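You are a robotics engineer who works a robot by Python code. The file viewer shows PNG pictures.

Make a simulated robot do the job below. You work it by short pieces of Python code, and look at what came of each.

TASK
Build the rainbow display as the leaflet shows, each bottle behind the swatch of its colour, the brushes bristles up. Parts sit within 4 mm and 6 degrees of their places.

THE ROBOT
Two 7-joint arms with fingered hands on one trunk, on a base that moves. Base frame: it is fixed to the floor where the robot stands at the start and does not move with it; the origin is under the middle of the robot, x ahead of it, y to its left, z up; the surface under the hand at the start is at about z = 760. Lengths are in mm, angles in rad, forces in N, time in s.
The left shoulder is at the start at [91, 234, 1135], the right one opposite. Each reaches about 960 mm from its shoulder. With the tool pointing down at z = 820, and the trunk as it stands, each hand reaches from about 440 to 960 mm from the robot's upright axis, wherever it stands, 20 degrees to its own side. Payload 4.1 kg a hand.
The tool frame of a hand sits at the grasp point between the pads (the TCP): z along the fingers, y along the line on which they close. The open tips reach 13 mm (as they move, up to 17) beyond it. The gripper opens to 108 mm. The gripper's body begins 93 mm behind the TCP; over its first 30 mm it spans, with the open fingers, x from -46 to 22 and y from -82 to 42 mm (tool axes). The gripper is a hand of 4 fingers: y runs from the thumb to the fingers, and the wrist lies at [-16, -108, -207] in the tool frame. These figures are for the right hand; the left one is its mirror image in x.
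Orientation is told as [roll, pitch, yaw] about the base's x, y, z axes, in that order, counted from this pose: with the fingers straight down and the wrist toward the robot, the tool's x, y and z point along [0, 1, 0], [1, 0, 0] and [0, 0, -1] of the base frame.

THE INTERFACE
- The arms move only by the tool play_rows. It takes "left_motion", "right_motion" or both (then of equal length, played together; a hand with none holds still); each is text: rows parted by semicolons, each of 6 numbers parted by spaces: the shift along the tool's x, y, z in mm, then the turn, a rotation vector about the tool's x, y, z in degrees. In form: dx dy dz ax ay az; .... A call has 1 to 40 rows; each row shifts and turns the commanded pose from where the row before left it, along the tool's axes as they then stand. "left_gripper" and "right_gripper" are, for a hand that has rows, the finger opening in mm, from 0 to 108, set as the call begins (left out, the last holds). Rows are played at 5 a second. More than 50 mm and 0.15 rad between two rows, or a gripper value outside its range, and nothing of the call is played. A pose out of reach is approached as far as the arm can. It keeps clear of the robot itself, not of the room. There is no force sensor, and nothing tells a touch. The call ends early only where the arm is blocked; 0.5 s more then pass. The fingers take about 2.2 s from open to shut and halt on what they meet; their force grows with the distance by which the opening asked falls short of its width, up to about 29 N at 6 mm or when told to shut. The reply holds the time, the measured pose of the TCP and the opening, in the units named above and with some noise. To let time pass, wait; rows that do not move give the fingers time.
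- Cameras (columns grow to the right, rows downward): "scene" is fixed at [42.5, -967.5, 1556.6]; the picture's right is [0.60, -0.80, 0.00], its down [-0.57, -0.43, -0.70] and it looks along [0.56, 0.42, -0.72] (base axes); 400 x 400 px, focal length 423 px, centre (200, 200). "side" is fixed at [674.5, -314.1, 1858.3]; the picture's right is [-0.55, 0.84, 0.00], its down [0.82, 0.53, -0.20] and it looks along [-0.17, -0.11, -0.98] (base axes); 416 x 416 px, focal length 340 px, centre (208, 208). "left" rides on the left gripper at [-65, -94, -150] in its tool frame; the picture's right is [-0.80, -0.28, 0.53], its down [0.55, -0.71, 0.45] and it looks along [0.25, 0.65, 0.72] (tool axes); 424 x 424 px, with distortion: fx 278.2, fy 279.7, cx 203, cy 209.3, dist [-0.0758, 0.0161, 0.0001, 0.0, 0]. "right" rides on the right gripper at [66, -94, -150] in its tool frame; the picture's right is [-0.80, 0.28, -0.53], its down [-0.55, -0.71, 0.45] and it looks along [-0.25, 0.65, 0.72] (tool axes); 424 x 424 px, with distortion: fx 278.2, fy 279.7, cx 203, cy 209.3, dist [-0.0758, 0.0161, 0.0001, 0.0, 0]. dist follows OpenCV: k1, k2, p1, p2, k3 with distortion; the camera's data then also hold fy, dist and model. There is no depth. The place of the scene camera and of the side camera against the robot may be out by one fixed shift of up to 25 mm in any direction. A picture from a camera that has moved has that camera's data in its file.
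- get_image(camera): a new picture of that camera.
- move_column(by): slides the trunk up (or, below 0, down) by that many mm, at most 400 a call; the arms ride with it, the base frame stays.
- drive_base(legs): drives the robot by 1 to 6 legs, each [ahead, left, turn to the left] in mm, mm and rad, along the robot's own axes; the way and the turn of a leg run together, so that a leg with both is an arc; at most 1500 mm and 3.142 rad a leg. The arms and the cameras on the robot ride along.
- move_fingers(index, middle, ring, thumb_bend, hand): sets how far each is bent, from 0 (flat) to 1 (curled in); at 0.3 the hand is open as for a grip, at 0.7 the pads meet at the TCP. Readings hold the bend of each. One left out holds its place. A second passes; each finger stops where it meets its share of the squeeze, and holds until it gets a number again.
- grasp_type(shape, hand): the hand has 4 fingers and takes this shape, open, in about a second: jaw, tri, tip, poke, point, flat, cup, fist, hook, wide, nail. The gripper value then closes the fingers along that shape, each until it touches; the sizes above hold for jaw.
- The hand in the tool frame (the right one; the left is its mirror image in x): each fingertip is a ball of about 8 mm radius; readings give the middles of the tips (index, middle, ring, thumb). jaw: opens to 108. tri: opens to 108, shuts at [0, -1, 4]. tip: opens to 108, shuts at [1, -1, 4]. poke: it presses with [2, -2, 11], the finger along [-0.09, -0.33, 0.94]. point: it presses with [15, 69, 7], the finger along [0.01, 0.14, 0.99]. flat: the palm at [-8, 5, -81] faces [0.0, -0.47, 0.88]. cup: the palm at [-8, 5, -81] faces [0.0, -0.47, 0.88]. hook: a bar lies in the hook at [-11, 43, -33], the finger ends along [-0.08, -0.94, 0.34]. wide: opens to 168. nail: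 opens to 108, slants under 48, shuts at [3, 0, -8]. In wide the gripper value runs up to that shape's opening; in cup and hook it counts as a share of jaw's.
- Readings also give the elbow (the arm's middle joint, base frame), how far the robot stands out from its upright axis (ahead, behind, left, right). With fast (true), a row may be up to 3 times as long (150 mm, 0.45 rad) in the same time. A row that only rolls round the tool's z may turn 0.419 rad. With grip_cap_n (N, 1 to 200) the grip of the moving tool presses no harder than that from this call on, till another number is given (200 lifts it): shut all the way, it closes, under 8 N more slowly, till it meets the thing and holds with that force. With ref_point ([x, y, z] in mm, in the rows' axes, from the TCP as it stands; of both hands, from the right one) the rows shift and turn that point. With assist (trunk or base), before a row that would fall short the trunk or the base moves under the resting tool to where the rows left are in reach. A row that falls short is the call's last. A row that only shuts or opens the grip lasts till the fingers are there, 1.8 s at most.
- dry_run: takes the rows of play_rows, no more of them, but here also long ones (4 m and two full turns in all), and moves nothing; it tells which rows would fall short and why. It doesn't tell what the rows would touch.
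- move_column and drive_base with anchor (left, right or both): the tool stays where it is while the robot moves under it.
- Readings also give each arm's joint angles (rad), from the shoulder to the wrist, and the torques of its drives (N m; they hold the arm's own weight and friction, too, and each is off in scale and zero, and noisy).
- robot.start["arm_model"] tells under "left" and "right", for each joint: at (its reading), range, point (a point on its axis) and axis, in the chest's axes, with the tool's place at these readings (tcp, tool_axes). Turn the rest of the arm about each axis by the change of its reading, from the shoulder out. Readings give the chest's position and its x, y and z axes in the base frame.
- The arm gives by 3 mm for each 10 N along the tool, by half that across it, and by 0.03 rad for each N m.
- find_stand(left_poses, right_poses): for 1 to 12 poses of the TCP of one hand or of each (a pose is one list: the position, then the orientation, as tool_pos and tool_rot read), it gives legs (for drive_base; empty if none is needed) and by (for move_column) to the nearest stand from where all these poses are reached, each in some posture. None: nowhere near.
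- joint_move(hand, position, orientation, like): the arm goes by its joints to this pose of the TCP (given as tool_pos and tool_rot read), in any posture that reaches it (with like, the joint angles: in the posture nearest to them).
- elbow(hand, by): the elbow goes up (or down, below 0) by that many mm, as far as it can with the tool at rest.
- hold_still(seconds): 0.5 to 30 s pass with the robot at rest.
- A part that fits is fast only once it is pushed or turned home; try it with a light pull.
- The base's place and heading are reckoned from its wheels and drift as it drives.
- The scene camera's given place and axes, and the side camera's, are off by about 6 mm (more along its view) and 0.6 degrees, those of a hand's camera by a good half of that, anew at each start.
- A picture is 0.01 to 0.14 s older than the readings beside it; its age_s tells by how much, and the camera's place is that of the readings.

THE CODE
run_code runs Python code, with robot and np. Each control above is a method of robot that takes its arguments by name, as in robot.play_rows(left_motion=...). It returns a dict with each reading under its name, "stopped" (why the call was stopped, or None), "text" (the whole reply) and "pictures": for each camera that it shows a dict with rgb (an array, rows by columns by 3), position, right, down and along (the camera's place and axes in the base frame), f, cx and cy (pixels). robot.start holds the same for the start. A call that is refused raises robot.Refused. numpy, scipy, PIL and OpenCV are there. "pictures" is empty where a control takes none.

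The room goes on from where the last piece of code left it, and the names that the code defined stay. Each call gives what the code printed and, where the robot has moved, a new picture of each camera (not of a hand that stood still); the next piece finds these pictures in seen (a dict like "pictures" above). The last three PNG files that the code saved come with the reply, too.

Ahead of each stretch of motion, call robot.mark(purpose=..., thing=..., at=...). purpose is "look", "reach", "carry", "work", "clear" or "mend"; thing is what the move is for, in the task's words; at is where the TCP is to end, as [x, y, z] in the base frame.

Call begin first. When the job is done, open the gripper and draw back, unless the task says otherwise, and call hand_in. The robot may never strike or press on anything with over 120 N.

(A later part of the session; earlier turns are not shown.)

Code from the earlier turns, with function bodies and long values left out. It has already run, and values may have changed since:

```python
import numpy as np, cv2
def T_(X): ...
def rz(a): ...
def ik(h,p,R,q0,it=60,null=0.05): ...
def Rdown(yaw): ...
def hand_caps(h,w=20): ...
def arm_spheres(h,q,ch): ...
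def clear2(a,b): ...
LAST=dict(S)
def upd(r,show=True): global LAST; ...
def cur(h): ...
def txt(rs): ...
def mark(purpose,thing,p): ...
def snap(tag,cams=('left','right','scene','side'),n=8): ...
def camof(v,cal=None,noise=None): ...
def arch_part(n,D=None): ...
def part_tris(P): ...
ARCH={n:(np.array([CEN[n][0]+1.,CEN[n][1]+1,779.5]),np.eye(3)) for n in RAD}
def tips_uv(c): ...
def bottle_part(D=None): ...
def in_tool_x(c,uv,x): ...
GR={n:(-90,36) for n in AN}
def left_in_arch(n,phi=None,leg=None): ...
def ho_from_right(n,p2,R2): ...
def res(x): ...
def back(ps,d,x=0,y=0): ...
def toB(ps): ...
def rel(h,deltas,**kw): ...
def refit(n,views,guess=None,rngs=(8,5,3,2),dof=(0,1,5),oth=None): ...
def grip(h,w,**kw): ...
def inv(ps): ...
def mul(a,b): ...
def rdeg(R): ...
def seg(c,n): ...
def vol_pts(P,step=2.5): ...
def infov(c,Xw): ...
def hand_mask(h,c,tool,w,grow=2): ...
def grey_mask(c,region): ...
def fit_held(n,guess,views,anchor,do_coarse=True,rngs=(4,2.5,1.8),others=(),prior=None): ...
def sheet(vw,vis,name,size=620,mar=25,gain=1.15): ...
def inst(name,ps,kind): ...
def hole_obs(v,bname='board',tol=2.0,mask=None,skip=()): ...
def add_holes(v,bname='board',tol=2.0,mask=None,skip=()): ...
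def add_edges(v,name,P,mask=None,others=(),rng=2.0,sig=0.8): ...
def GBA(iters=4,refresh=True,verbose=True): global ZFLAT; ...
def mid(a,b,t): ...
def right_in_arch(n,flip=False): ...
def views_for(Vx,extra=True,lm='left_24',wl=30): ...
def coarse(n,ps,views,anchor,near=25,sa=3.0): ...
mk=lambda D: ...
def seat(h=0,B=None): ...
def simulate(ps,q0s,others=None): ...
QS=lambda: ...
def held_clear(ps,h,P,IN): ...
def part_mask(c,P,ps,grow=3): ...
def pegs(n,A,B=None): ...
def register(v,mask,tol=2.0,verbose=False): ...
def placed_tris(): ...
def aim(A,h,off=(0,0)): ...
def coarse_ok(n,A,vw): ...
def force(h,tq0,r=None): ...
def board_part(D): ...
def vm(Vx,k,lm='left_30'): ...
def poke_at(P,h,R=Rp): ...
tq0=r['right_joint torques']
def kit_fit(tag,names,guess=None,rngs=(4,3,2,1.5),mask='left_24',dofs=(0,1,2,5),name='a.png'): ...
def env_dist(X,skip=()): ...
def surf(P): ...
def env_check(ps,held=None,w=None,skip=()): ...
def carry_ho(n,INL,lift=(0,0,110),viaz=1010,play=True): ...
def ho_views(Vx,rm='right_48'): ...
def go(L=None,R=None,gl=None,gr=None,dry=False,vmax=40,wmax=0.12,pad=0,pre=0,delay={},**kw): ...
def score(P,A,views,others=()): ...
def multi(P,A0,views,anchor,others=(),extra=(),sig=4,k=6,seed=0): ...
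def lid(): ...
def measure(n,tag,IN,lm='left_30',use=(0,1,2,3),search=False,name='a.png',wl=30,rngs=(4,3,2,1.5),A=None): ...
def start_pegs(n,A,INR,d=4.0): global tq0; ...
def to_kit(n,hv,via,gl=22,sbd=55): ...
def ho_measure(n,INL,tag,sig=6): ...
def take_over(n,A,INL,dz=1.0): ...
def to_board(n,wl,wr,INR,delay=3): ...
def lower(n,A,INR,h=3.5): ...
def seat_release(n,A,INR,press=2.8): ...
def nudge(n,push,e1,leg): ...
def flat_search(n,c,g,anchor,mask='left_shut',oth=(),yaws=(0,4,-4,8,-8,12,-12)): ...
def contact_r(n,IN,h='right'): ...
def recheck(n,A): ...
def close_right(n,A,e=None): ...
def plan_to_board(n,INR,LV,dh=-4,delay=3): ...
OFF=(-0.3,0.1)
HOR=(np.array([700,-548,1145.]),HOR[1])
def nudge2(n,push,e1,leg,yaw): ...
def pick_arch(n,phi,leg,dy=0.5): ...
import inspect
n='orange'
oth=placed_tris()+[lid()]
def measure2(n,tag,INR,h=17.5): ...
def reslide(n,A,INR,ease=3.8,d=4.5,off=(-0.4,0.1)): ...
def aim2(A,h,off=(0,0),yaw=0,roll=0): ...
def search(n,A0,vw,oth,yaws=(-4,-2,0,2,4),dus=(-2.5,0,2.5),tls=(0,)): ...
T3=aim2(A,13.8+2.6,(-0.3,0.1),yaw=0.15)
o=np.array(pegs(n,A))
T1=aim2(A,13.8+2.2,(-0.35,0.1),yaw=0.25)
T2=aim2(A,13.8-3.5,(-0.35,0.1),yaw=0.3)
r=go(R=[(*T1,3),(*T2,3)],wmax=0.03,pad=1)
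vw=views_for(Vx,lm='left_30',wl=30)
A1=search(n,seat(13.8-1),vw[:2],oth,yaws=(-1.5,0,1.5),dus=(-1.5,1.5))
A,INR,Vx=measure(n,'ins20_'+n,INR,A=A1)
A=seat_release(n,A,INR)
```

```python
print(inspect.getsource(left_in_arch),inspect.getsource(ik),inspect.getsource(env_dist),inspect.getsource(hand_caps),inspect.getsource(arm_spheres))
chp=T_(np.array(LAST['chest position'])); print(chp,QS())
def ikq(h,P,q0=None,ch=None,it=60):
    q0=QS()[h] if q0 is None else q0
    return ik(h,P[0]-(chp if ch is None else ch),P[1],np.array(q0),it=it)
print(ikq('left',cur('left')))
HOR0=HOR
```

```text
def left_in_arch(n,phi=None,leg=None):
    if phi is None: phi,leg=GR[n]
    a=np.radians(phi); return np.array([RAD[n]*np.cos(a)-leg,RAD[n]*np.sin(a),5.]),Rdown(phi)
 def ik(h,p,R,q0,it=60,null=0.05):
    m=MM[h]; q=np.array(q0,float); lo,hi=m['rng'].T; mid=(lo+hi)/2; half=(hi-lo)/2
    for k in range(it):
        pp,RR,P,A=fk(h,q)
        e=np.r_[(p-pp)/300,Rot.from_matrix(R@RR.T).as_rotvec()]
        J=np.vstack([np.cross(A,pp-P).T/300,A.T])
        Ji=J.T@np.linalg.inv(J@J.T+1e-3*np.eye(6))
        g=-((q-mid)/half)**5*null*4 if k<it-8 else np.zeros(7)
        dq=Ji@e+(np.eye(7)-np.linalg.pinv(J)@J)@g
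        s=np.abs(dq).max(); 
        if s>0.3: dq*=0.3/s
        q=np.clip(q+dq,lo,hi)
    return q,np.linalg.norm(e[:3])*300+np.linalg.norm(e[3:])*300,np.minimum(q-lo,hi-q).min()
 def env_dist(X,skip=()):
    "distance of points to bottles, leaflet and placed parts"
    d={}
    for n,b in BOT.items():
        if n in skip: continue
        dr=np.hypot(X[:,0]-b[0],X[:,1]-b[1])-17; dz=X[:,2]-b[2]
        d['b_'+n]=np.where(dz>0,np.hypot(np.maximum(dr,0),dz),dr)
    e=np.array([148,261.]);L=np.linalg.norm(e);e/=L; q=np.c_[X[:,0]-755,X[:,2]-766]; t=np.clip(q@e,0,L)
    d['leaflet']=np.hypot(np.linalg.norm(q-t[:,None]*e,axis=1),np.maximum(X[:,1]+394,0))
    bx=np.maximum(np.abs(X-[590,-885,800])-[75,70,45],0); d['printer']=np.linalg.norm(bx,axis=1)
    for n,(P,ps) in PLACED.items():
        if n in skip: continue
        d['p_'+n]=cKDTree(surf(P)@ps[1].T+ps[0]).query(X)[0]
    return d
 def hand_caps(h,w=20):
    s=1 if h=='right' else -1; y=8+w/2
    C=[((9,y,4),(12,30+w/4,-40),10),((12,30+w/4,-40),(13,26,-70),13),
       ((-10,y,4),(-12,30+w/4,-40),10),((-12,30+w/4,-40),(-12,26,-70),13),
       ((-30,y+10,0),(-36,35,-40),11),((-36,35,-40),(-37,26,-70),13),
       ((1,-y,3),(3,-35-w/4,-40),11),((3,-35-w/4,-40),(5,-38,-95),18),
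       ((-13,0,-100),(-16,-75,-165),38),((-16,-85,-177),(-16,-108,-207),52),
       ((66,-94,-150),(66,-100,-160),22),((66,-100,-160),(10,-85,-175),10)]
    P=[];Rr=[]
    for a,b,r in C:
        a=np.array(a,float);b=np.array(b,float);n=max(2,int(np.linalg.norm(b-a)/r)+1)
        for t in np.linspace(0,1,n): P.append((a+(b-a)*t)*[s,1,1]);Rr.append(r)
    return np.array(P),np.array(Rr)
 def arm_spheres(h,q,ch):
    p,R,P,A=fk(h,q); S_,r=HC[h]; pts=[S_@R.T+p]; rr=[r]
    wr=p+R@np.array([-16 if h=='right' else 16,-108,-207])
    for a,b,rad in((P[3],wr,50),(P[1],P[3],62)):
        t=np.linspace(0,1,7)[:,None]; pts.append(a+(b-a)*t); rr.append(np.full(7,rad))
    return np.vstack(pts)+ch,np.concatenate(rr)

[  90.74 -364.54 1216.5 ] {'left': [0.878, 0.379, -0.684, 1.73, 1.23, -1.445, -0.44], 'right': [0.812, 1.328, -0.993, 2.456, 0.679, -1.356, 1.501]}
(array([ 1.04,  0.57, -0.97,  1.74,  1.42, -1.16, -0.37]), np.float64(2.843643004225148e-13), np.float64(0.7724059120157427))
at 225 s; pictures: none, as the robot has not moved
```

```python
def hsph(h,P,w=20):
    So,ro=hand_caps(h,w); return So@P[1].T+P[0],ro
def envmin(X,r=0,skip=()):
    d=env_dist(X,skip); k=min(d,key=lambda k:(d[k]-r).min()); return k,round((d[k]-r).min())
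for n_ in('red','pink'):
  for phi in(-35,-45,-55,-70):
    gp=left_in_arch(n_,phi,0); G=mul(ARCH[n_],gp); q,e_,mg=ikq('left',G)
    S_,r_=hsph('left',G,24)
    print(n_,phi,'pick',np.round(G[0]),'ik',round(e_),round(np.degrees(mg)),np.round(np.degrees(q)),envmin(S_,r_))
    for pos in([700,-535,1165],[690,-545,1150],[680,-530,1180]):
        H=(np.array(pos,float),HOR0[1]); HA=mul(H,inv(right_in_arch(n_))); HL=mul(HA,gp)
        ql,el,ml=ikq('left',HL,np.radians([60,19,-53,123,59,-77,-70])); qr,er,mr=ikq('right',H,np.radians([68,72,-46,115,98,-80,112]))
        X=surf(arch_part(n_))[::2]@HA[1].T+HA[0]
        print('    ',pos,'L',np.round(HL[0]),round(el),round(np.degrees(ml)),'R',round(er),round(np.degrees(mr)),'hands',round(clear2(hsph('left',HL,10),hsph('right',H,48))),'arms',round(clear2(arm_spheres('left',ql,chp),arm_spheres('right',qr,chp))),'arch',envmin(X),'minz',round(X[:,2].min()),'Lhand',envmin(*hsph('left',HL)))
```

```text
red -35 pick [ 651. -122.  782.] ik 0 28 [ 16.  46. -34. 116.  40. -61.  12.] ('b_purple', 15)
     [700, -535, 1165] L [ 644. -556. 1127.] 0 23 R 0 29 hands 28 arms 26 arch ('p_orange', 92) minz 984 Lhand ('p_orange', 160)
     [690, -545, 1150] L [ 634. -566. 1112.] 0 23 R 0 27 hands 28 arms 26 arch ('p_orange', 83) minz 969 Lhand ('p_orange', 142)
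     [680, -530, 1180] L [ 624. -551. 1142.] 0 19 R 0 26 hands 28 arms 26 arch ('p_orange', 115) minz 999 Lhand ('p_orange', 175)
red -45 pick [ 638. -137.  782.] ik 0 27 [ 17.  48. -36. 117.  47. -60.   3.] ('b_purple', 34)
     [700, -535, 1165] L [ 630. -556. 1112.] 0 22 R 0 29 hands 43 arms 43 arch ('p_orange', 92) minz 984 Lhand ('p_orange', 144)
     [690, -545, 1150] L [ 620. -566. 1097.] 0 22 R 0 27 hands 43 arms 43 arch ('p_orange', 83) minz 969 Lhand ('p_orange', 128)
     [680, -530, 1180] L [ 610. -551. 1127.] 0 18 R 0 26 hands 43 arms 43 arch ('p_orange', 115) minz 999 Lhand ('p_orange', 161)
red -55 pick [ 622. -150.  782.] ik 0 26 [ 18.  49. -37. 118.  55. -60.  -7.] ('b_purple', 54)
     [700, -535, 1165] L [ 618. -553. 1097.] 0 21 R 0 29 hands 61 arms 62 arch ('p_orange', 92) minz 984 Lhand ('p_orange', 128)
     [690, -545, 1150] L [ 608. -563. 1082.] 0 21 R 0 27 hands 61 arms 62 arch ('p_orange', 83) minz 969 Lhand ('p_orange', 114)
     [680, -530, 1180] L [ 598. -548. 1112.] 0 17 R 0 26 hands 61 arms 62 arch ('p_orange', 115) minz 999 Lhand ('p_orange', 148)
red -70 pick [ 595. -163.  782.] ik 0 25 [ 21.  52. -39. 119.  66. -60. -21.] ('b_purple', 80)
     [700, -535, 1165] L [ 602. -543. 1073.] 0 19 R 0 29 hands 88 arms 89 arch ('p_orange', 92) minz 984 Lhand ('p_orange', 109)
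     [690, -545, 1150] L [ 592. -553. 1058.] 0 19 R 0 27 hands 88 arms 89 arch ('p_orange', 83) minz 969 Lhand ('p_orange', 96)
     [680, -530, 1180] L [ 582. -538. 1088.] 0 15 R 0 26 hands 88 arms 89 arch ('p_orange', 115) minz 999 Lhand ('p_orange', 130)
pink -35 pick [ 919. -135.  783.] ik 0 43 [ 54.  24. -34.  45.  60. -52. -22.] ('b_blue', 79)
     [700, -535, 1165] L [ 636. -559. 1122.] 0 22 R 0 29 hands 33 arms 32 arch ('p_orange', 90) minz 966 Lhand ('p_orange', 153)
     [690, -545, 1150] L [ 626. -569. 1107.] 0 22 R 0 27 hands 33 arms 32 arch ('p_orange', 83) minz 951 Lhand ('p_orange', 136)
     [680, -530, 1180] L [ 616. -554. 1137.] 0 18 R 0 26 hands 33 arms 32 arch ('p_orange', 114) minz 981 Lhand ('p_orange', 169)
pink -45 pick [ 904. -153.  783.] ik 0 45 [ 54.  24. -34.  47.  66. -56. -32.] ('b_green', 58)
     [700, -535, 1165] L [ 621. -559. 1105.] 0 21 R 0 29 hands 52 arms 53 arch ('p_orange', 90) minz 966 Lhand ('p_orange', 136)
     [690, -545, 1150] L [ 611. -569. 1090.] 0 21 R 0 27 hands 52 arms 53 arch ('p_orange', 83) minz 951 Lhand ('p_orange', 121)
     [680, -530, 1180] L [ 601. -554. 1120.] 0 17 R 0 26 hands 52 arms 53 arch ('p_orange', 114) minz 981 Lhand ('p_orange', 155)
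pink -55 pick [ 887. -167.  783.] ik 0 46 [ 54.  25. -35.  48.  72. -60. -42.] ('b_green', 31)
     [700, -535, 1165] L [ 607. -556. 1087.] 0 20 R 0 29 hands 73 arms 75 arch ('p_orange', 90) minz 966 Lhand ('p_orange', 121)
     [690, -545, 1150] L [ 597. -566. 1072.] 0 20 R 0 27 hands 73 arms 75 arch ('p_orange', 83) minz 951 Lhand ('p_orange', 107)
     [680, -530, 1180] L [ 587. -551. 1102.] 0 16 R 0 26 hands 73 arms 75 arch ('p_orange', 114) minz 981 Lhand ('p_orange', 141)
pink -70 pick [ 856. -183.  783.] ik 0 49 [ 54.  26. -37.  51.  80. -66. -54.] ('b_green', 12)
     [700, -535, 1165] L [ 589. -544. 1060.] 0 18 R 0 29 hands 105 arms 105 arch ('p_orange', 90) minz 966 Lhand ('p_orange', 101)
     [690, -545, 1150] L [ 579. -554. 1045.] 0 18 R 0 27 hands 105 arms 105 arch ('p_orange', 83) minz 951 Lhand ('p_orange', 91)
     [680, -530, 1180] L [ 569. -539. 1075.] 0 14 R 0 26 hands 105 arms 105 arch ('p_orange', 114) minz 981 Lhand ('p_orange', 124)
at 225 s; pictures: none, as the robot has not moved
```

```python
n='red'; phi=-48; HOR=(np.array([692,-545,1158.]),HOR0[1])
G=mul(ARCH[n],left_in_arch(n,phi,0)); hv=(G[0]+[0,0,38],G[1])
via=[(np.array([655,-215,905.]),Rdown(-62))]
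sb=back(HOR,55); pr=cur('right'); m=mid(pr,sb,0.3); m[0][2]=max(m[0][2],pr[0][2]+50)
ps=go(L=via+[(*hv,25)],R=[m,sb],dry=True); simulate(ps,QS()); env_check(ps,w={'left':30,'right':48})
```

```text
11 rows; every row is in reach
arm-arm clearance [181, 209, 249, 289, 325, 350, 349, 349, 349, 349, 349]
 env left hand (40, 'b_pink', 2) held (1000000000.0,)
 env right hand (24, 'p_orange', 0) held (1000000000.0,)
at 225 s; pictures: scene, side
```

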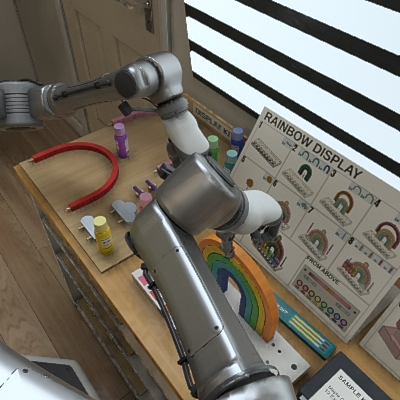

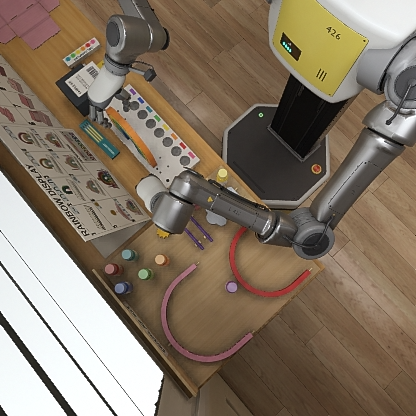

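```python
to_kit(n,hv,via,gl=30)
Vx,c=kit_fit('hv_red',['red'],rngs=(8,5,3,2,1.5),mask='left_30')
```

```text
11 rows; every row is in reach
arm-arm clearance [181, 209, 249, 289, 325, 350, 349, 349, 349, 349, 349]
 env left hand (40, 'b_pink', 2) held (1000000000.0,)
 env right hand (24, 'p_orange', 0) held (1000000000.0,)
left at [ 633.15 -143.43  821.31] err [ 0.05 -2.31  0.89] rot err [-0.16  0.08  0.13] w 29.2 q [ 16.  41. -25. 120.  50. -73.  -4.] t 228.5
right at [ 702.94 -582.19 1197.2 ] err [0.23 0.2  0.31] rot err [-0.23 -0.34  0.23] w 47.0 q [ 72.  71. -40. 111.  99. -91. 109.] t 228.5
[[-9.4, 22.9, 3.9], [9.6, 21.2, 3.8], [26.8, -8.1, -60.1], [1.3, -24.4, 3.3]]
  fit n [174] med 0.05 sd [0.38 0.12 0.51 0.6 ]
red [557.69 -52.69 777.95] [-0.05  1.23  0.52] -0.7991100260127292
at 229 s; pictures: scene, right, left, side, a.png
```

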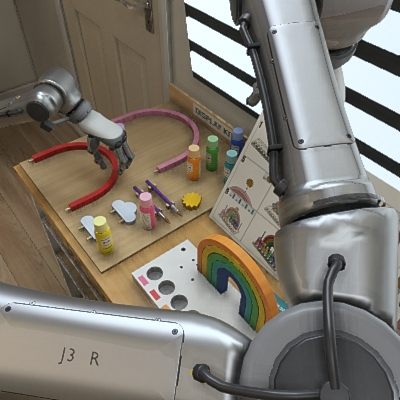

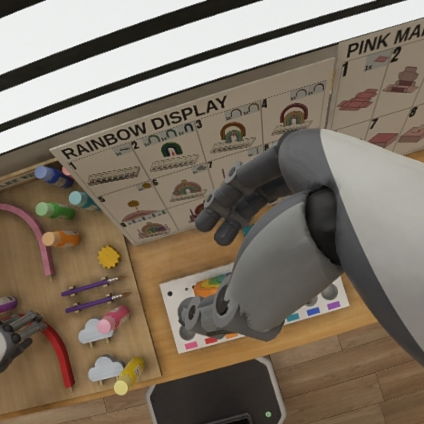

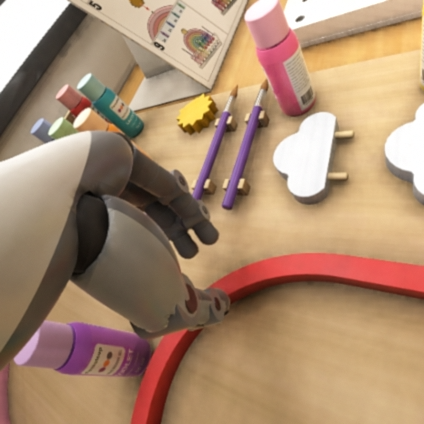

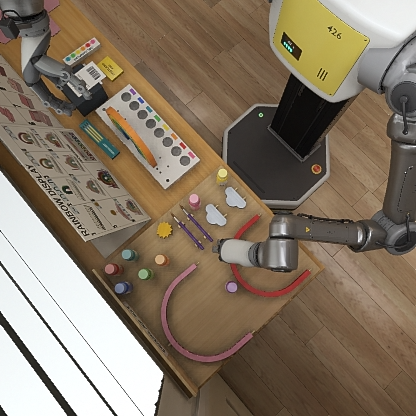

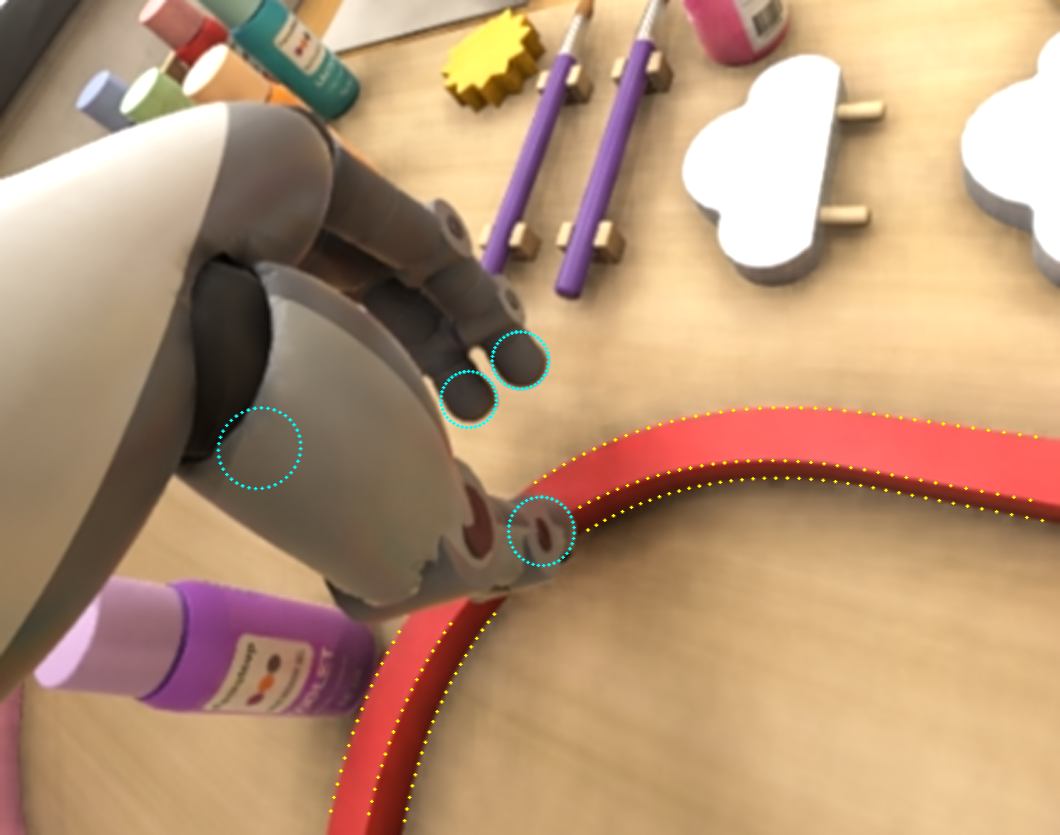

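```python
INL=pick_arch(n,phi,0,dy=1.0); print(LAST['left_fingertips'])
Ared=ARCH.pop(n)
wp=carry_ho(n,INL,lift=(-22,-6,135),viaz=1060)
```

```text
left at [ 633.05 -138.66  783.43] err [ 0.1  -0.01  0.49] rot err [-0.12  0.17 -0.2 ] w 29.2 q [ 14.  39. -26. 116.  48. -69.  -8.] t 230.0
[[-9.4, 22.9, 3.9], [9.6, 21.2, 3.8], [26.8, -8.1, -60.1], [1.3, -24.4, 3.3]]
left w 8.9 tips [[-11.7, 12.3, 3.9], [6.2, 11.7, 3.7], [27.6, -7.2, -65.8], [-0.2, -11.7, 2.7]] at [ 633.04 -138.25  783.33] t 231.7
  scores [67, 67, 15, 11, 8] [563.   -48.61 778.04] [ 0.    0.   -4.38]
  fit n [153, 417, 467] med 0.1 sd [0.15 0.08 0.16 0.17 0.19 0.19]
  moved [-1.62  0.11  1.43] rot(own axes) [-0.18 -0.15 -0.24]
grasp point in left [-1.99  0.29 -1.14] [-0.24  0.12  3.65]
[[-11.7, 12.3, 3.9], [6.2, 11.7, 3.7], [27.6, -7.2, -65.8], [-0.2, -11.7, 2.7]]
18 rows; every row is in reach
arm-arm clearance [350, 350, 350, 350, 350, 350, 350, 331, 297, 263, 226, 188, 152, 119, 92, 75, 64, 61]
 env left hand (41, 'b_purple', 0) held (9, 'b_purple', 0)
held: clearance, lowest z [(574, 778), (556, 803), (535, 835), (515, 866), (492, 892), (463, 913), (428, 927), (391, 938), (352, 950), (312, 962), (273, 971), (233, 976), (194, 977), (155, 976), (117, 975), (78, 975), (49, 976), (39, 977)]
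at 232 s; pictures: scene, left, side, a.png
```

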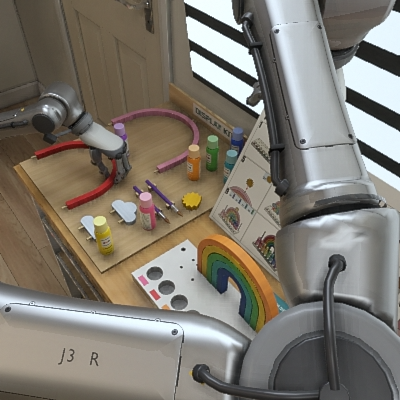

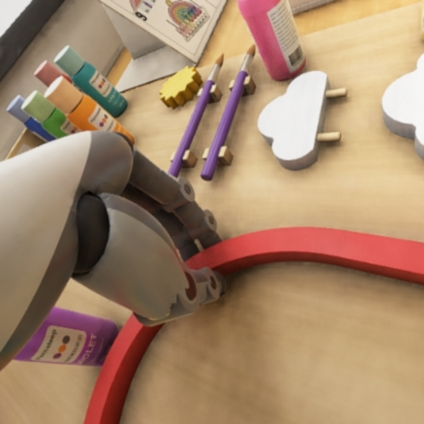

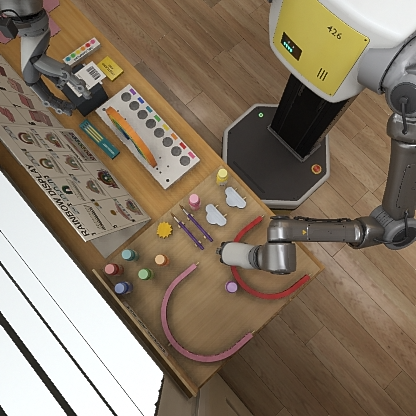

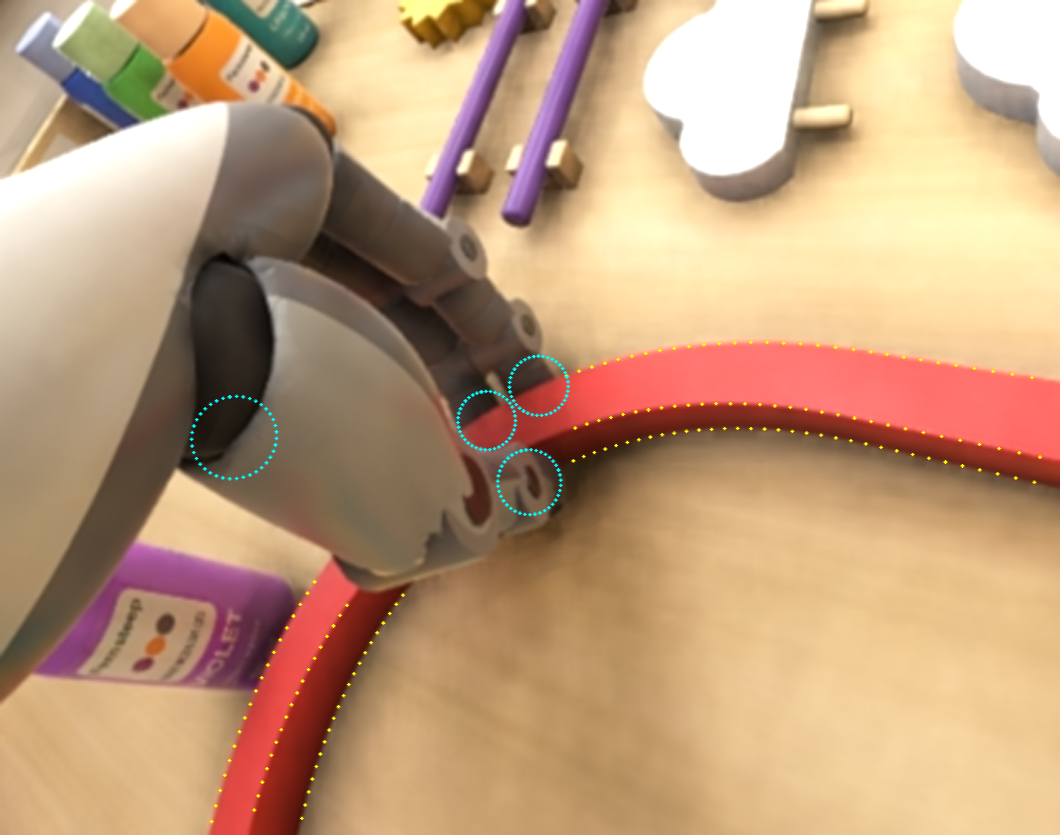

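```python
p0,R0_=cur('left'); wp=[(p0+[-9,-3,22],rz(2)@R0_,22),(wp[0][0],rz(3)@R0_,34)]+wp[1:]
ps=go(L=wp,dry=True); env_check(ps,('left',arch_part(n),INL))
mark('carry','red arch',wp[-1][0]); go(L=wp,pad=1); A,INL,Vx=ho_measure(n,INL,'ho_red'); print(LAST['left_fingertips'])
```

```text
18 rows; every row is in reach
 env left hand (42, 'b_purple', 0) held (11, 'b_purple', 0)
left at [ 618.32 -565.17 1100.66] err [-1.98  0.35 -0.85] rot err [-0.05  0.03  0.1 ] w 7.6 q [ 53.  14. -50. 123.  35. -60. -26.] t 236.7
  scores [165, 54, 37, 37, 35, 31, 31]
  fit n [149, 293, 386, 400] med 0.07 sd [0.08 0.12 0.11 0.2  0.17 0.2 ]
  moved [-0.12  0.19  0.04] rot(own axes) [-0.07  0.06 -0.05]
droop [-1.78  0.28  6.82]
apex in right [ 4.79  3.92 64.63] [-0.   -6.74  1.75]
[[-10.2, 12.2, 3.3], [8.8, 10.1, 3.5], [27.1, -4.0, -71.3], [-0.2, -11.7, 2.7]]
at 237 s; pictures: scene, left, side, a.png
```

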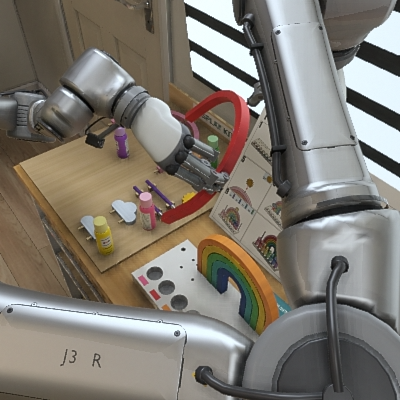

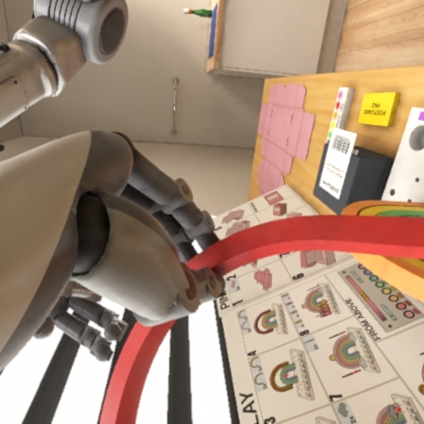

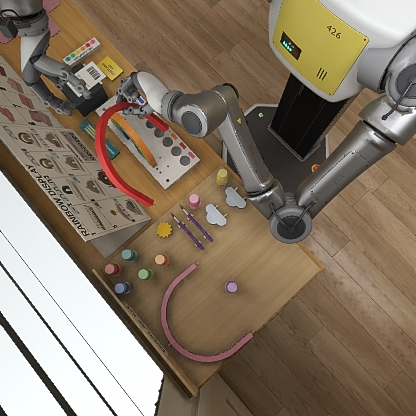

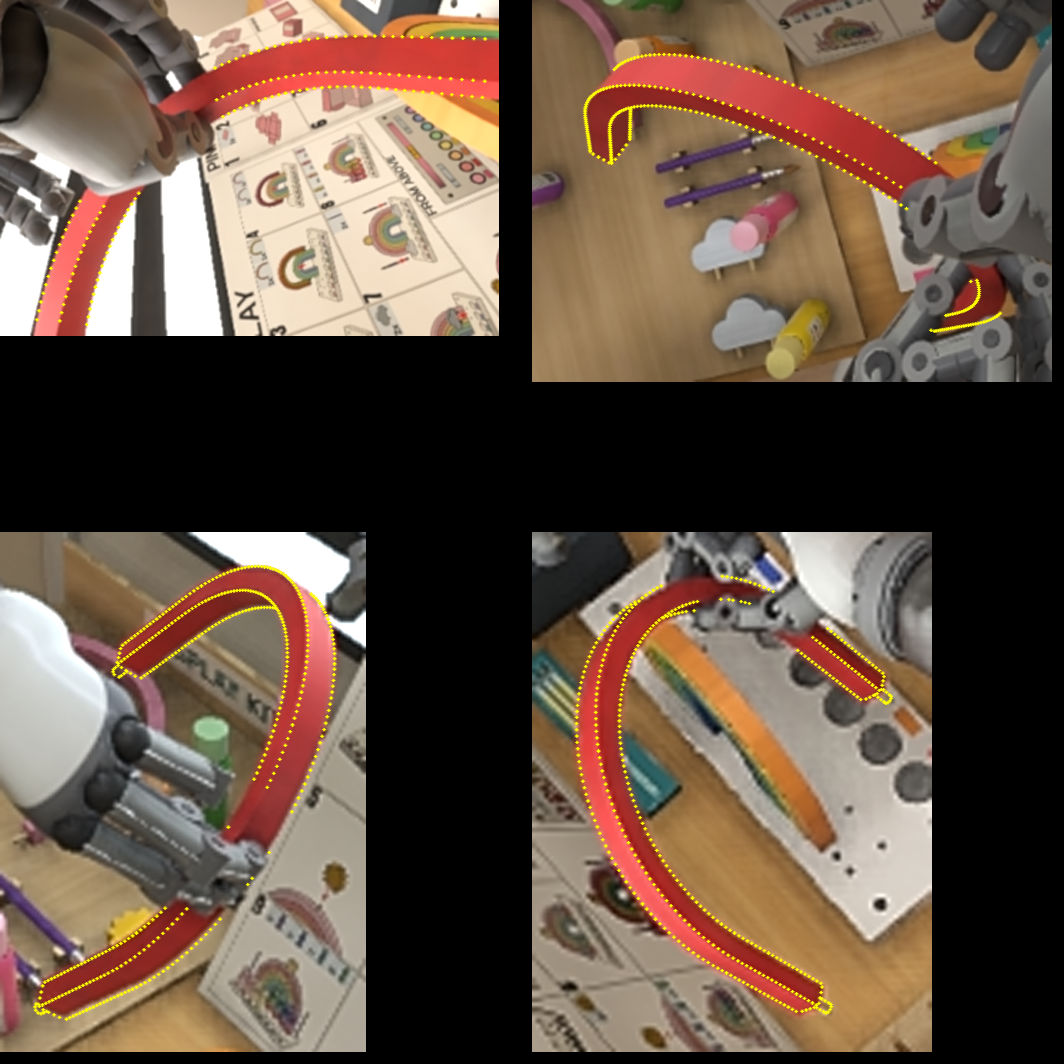

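```python
def recheck(n,A,INL):
    Vx=snap('chk_'+n); vw=ho_views(Vx,'right_48'); an=inv(INL)[0]; P=arch_part(n)
    A0=mul(vw[0][0]['tool'],INL); ex=[A]
    try: ex.append(coarse(n,A0,vw[:2],an,sa=1.5))
    except Exception as e_: print(e_)
    A1=multi(P,A0,vw[:2],an,extra=ex,sig=4,k=6)
    A1,vis=fit_held(n,A1,vw,an,do_coarse=False,rngs=(4,3,2,1.5)); sheet(vw,vis,'a.png',size=520)
    print('crept',rdeg(A0[1].T@A1[1]))
    e=mul(inv(vw[1][0]['tool']),mul(A1,right_in_arch(n))); print('apex in right',e[0],rdeg(e[1])); return A1,e
G=mul(A,right_in_arch(n)); G=(G[0]+G[1]@[0,0.6,1.5],G[1])
print('hands',clear2(hsph('left',cur('left'),10),hsph('right',G,40)))
wp=[(back(G,26)[0],G[1],25),(*G,14)]
go(R=wp,dry=True); mark('reach',n+' arch',G[0])
r=go(R=wp,gr=36,pad=1)
A,e=recheck(n,A,INL)
```

```text
hands 47.77543428789045
6 rows; every row is in reach
right at [ 694.71 -538.61 1148.53] err [-0.13 -2.24 -0.82] rot err [ 0.17 -0.34 -0.12] w 35.2 q [ 72.  65. -45. 113.  96. -94. 112.] t 238.6
  scores [131, 131, 130, 130, 130, 87, 44, 30, 23]
  fit n [114, 275, 218, 359] med 0.09 sd [0.08 0.13 0.14 0.19 0.17 0.2 ]
  moved [-0.11  0.1  -0.11] rot(own axes) [-0.02  0.05 -0.06]
crept [0.12 0.55 0.53]
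apex in right [ 1.61 -0.69 -0.33] [ 0.68 -0.86  0.04]
at 239 s; pictures: scene, right, side, a.png
```

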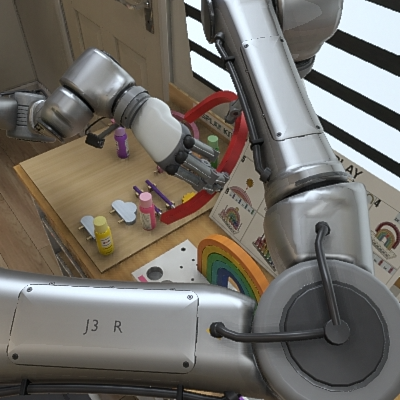

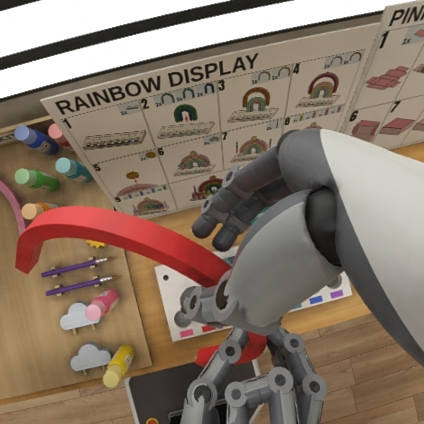

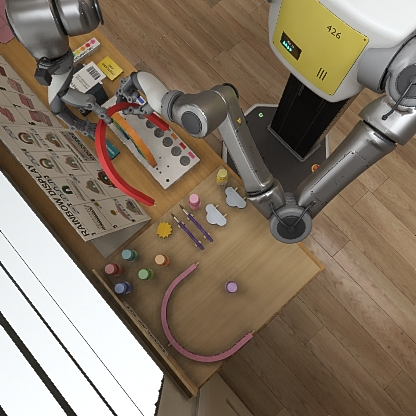

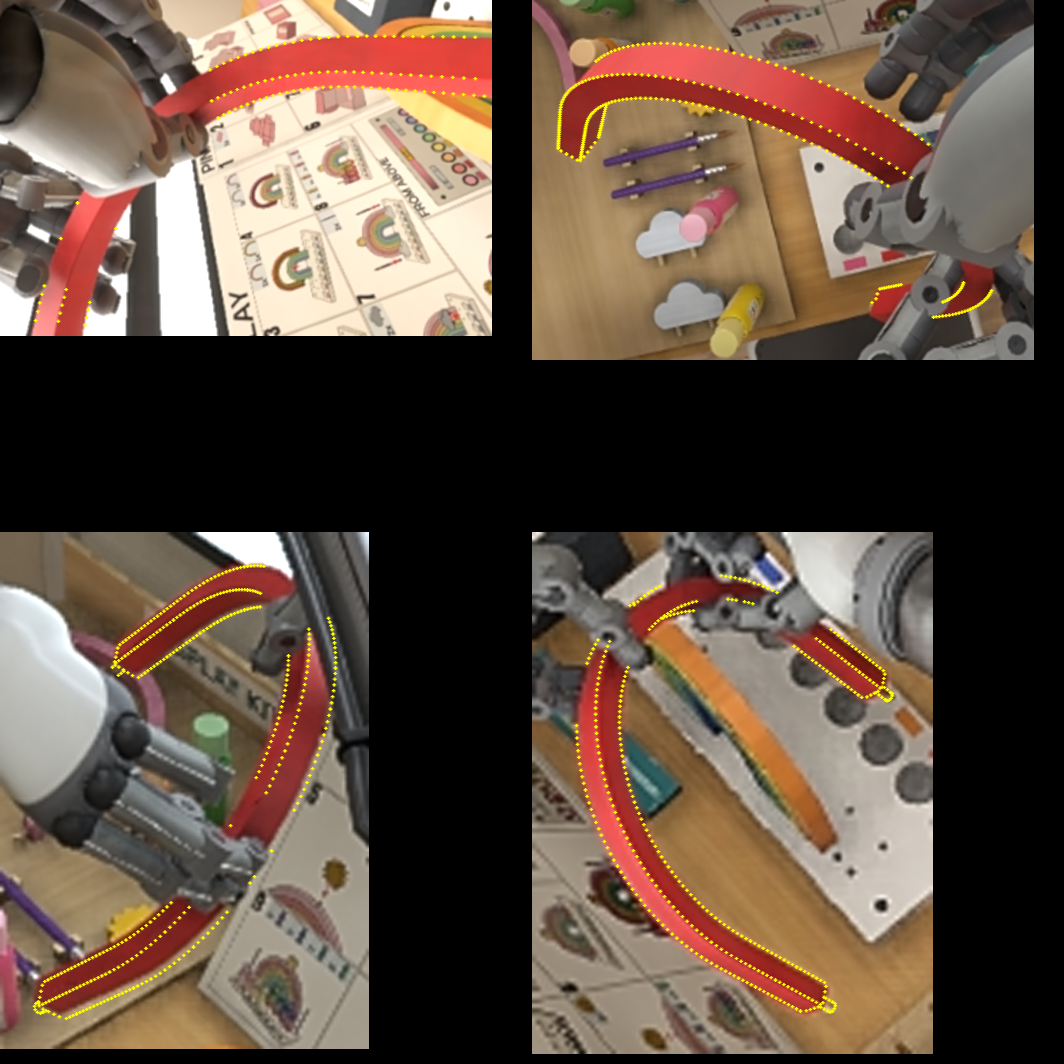

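```python
A,INR=close_right(n,A,(e[0]+[0,0,0.8],e[1])); print(LAST['right_fingertips'])
LV=(np.array([690,-372,920.]),Rdown(-90))
wl,wr=plan_to_board(n,INR,LV,dh=-10,delay=4)
```

```text
12.4
  fit n [103, 257, 99, 360] med 0.07 sd [0.1  0.18 0.19 0.21 0.19 0.21]
  moved [-1.13  3.2  -2.22] rot(own axes) [ 0.89 -0.16  2.14]
in right [ 1.69 -1.84  3.51] [ 0.56 -3.03 -1.  ]
tips: radial offset, along, normal
 [[  3.37   5.89 -12.53]
 [  2.09  -9.06 -12.68]
 [  4.06  -1.38  15.51]]
[[7.3, 10.6, 3.7], [-7.7, 11.0, 4.4], [-25.9, -7.8, -63.2], [-0.4, -17.3, 2.2]]
19 rows; every row is in reach
arm-arm clearance [51, 51, 51, 53, 57, 65, 69, 62, 63, 88, 125, 167, 199, 216, 222, 226, 227, 223, 222]
 env left hand (62, 'b_pink', 18) held (1000000000.0,)
 env right hand (166, 'p_orange', 0) held (40, 'p_orange', 18)
held: clearance, lowest z [(6, 974), (6, 974), (6, 974), (6, 974), (6, 974), (13, 974), (25, 974), (30, 974), (50, 974), (91, 975), (62, 979), (37, 982), (30, 982), (45, 979), (60, 977), (74, 977), (84, 967), (86, 951), (87, 946)]
at 240 s; pictures: scene, right, side, a.png
```

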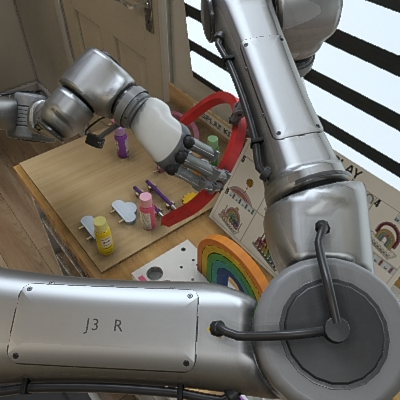

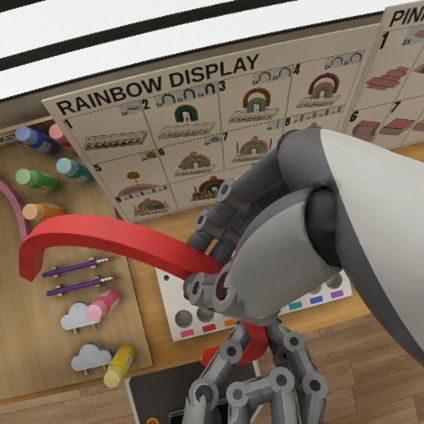

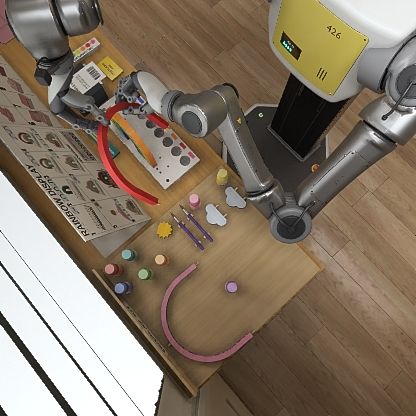

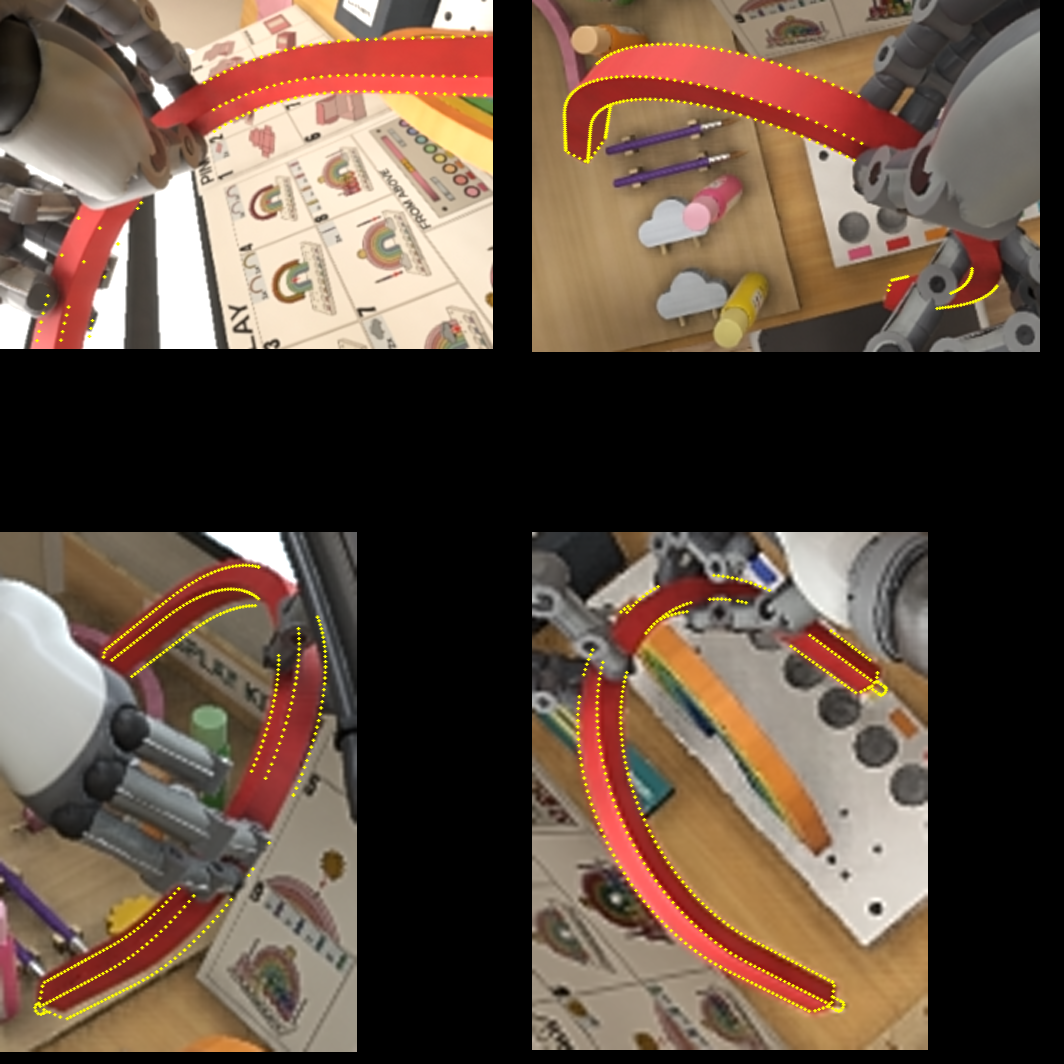

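```python
mark('mend',n+' arch',cur('right')[0]+cur('right')[1]@[0,0,5])
r=upd(robot.play_rows(right_motion=txt([np.zeros(6),np.zeros(6),np.r_[0.8,-0.5,2.5,0,-1,0],np.r_[0.7,0,2.5,0,-1,0]]),right_gripper=27)); print(r['right_width'])
INL=mul(inv(camof(snap('x',('left',))['left'])['tool']),A)
A,e=recheck(n,A,INL)
```

```text
28.1
  scores [125, 125, 123, 123, 93, 61, 56, 26, 22]
  fit n [102, 235, 307, 343] med 0.09 sd [0.09 0.15 0.18 0.21 0.17 0.2 ]
  moved [0.16 0.09 0.21] rot(own axes) [-0.01  0.03  0.11]
crept [-1.5   1.65 -2.18]
apex in right [-4.23  0.99 -4.48] [2.35 1.18 0.9 ]
at 243 s; pictures: scene, right, side, a.png
```

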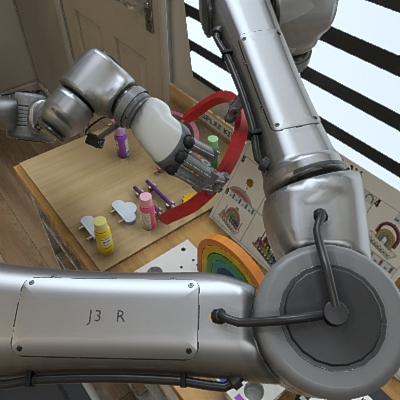

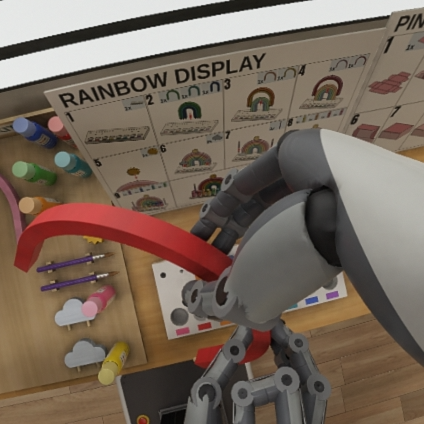

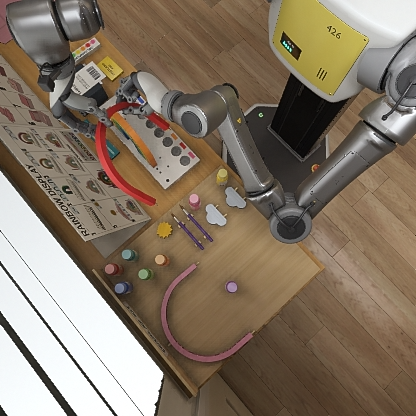

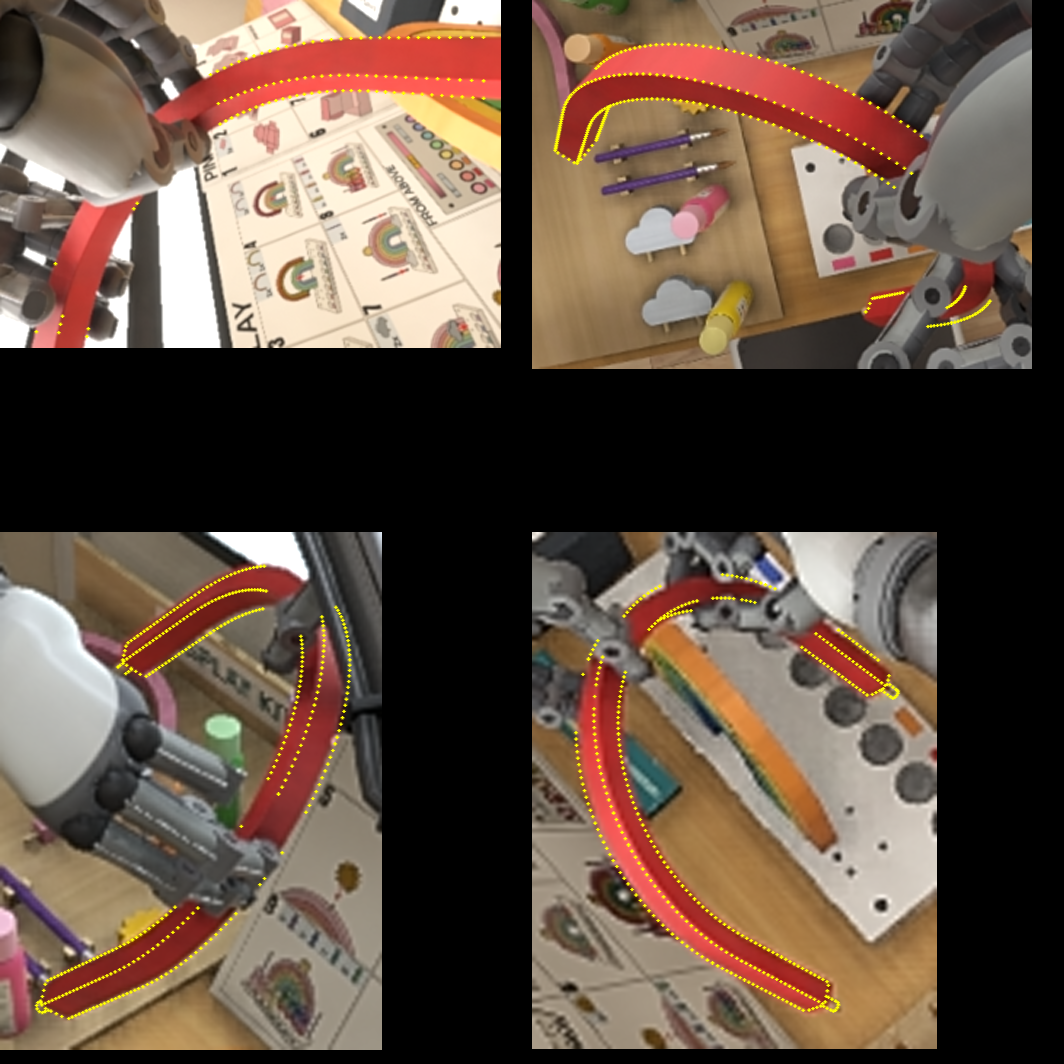

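```python
A,INR=close_right(n,A,(np.array([-2.2,0.8,0.6]),e[1])); print(LAST['right_fingertips'])
wl,wr=plan_to_board(n,INR,LV,dh=-10,delay=4)
```

```text
10.4
  fit n [107, 232, 262, 344] med 0.08 sd [0.09 0.17 0.17 0.2  0.17 0.17]
  moved [-1.14 -1.47  1.27] rot(own axes) [ 1.14  0.1  -1.47]
in right [-2.97 -0.7  -6.85] [ 2.35  2.7  -0.23]
tips: radial offset, along, normal
 [[ -7.46  13.78 -13.62]
 [ -7.01  -6.78 -12.41]
 [ -8.15   2.82  14.94]]
[[10.9, 12.4, 4.4], [-9.7, 11.3, 4.2], [-27.2, -6.7, -64.9], [-0.2, -16.1, 3.6]]
19 rows; every row is in reach
arm-arm clearance [53, 53, 53, 54, 59, 64, 67, 62, 59, 83, 119, 158, 189, 208, 213, 217, 220, 215, 214]
 env left hand (62, 'b_pink', 18) held (1000000000.0,)
 env right hand (161, 'p_orange', 18) held (40, 'p_orange', 18)
held: clearance, lowest z [(7, 978), (7, 978), (7, 978), (6, 978), (6, 978), (12, 978), (24, 978), (29, 978), (52, 976), (92, 976), (64, 978), (39, 980), (28, 979), (42, 977), (57, 975), (70, 976), (84, 971), (86, 953), (87, 946)]
at 244 s; pictures: scene, right, side, a.png
```

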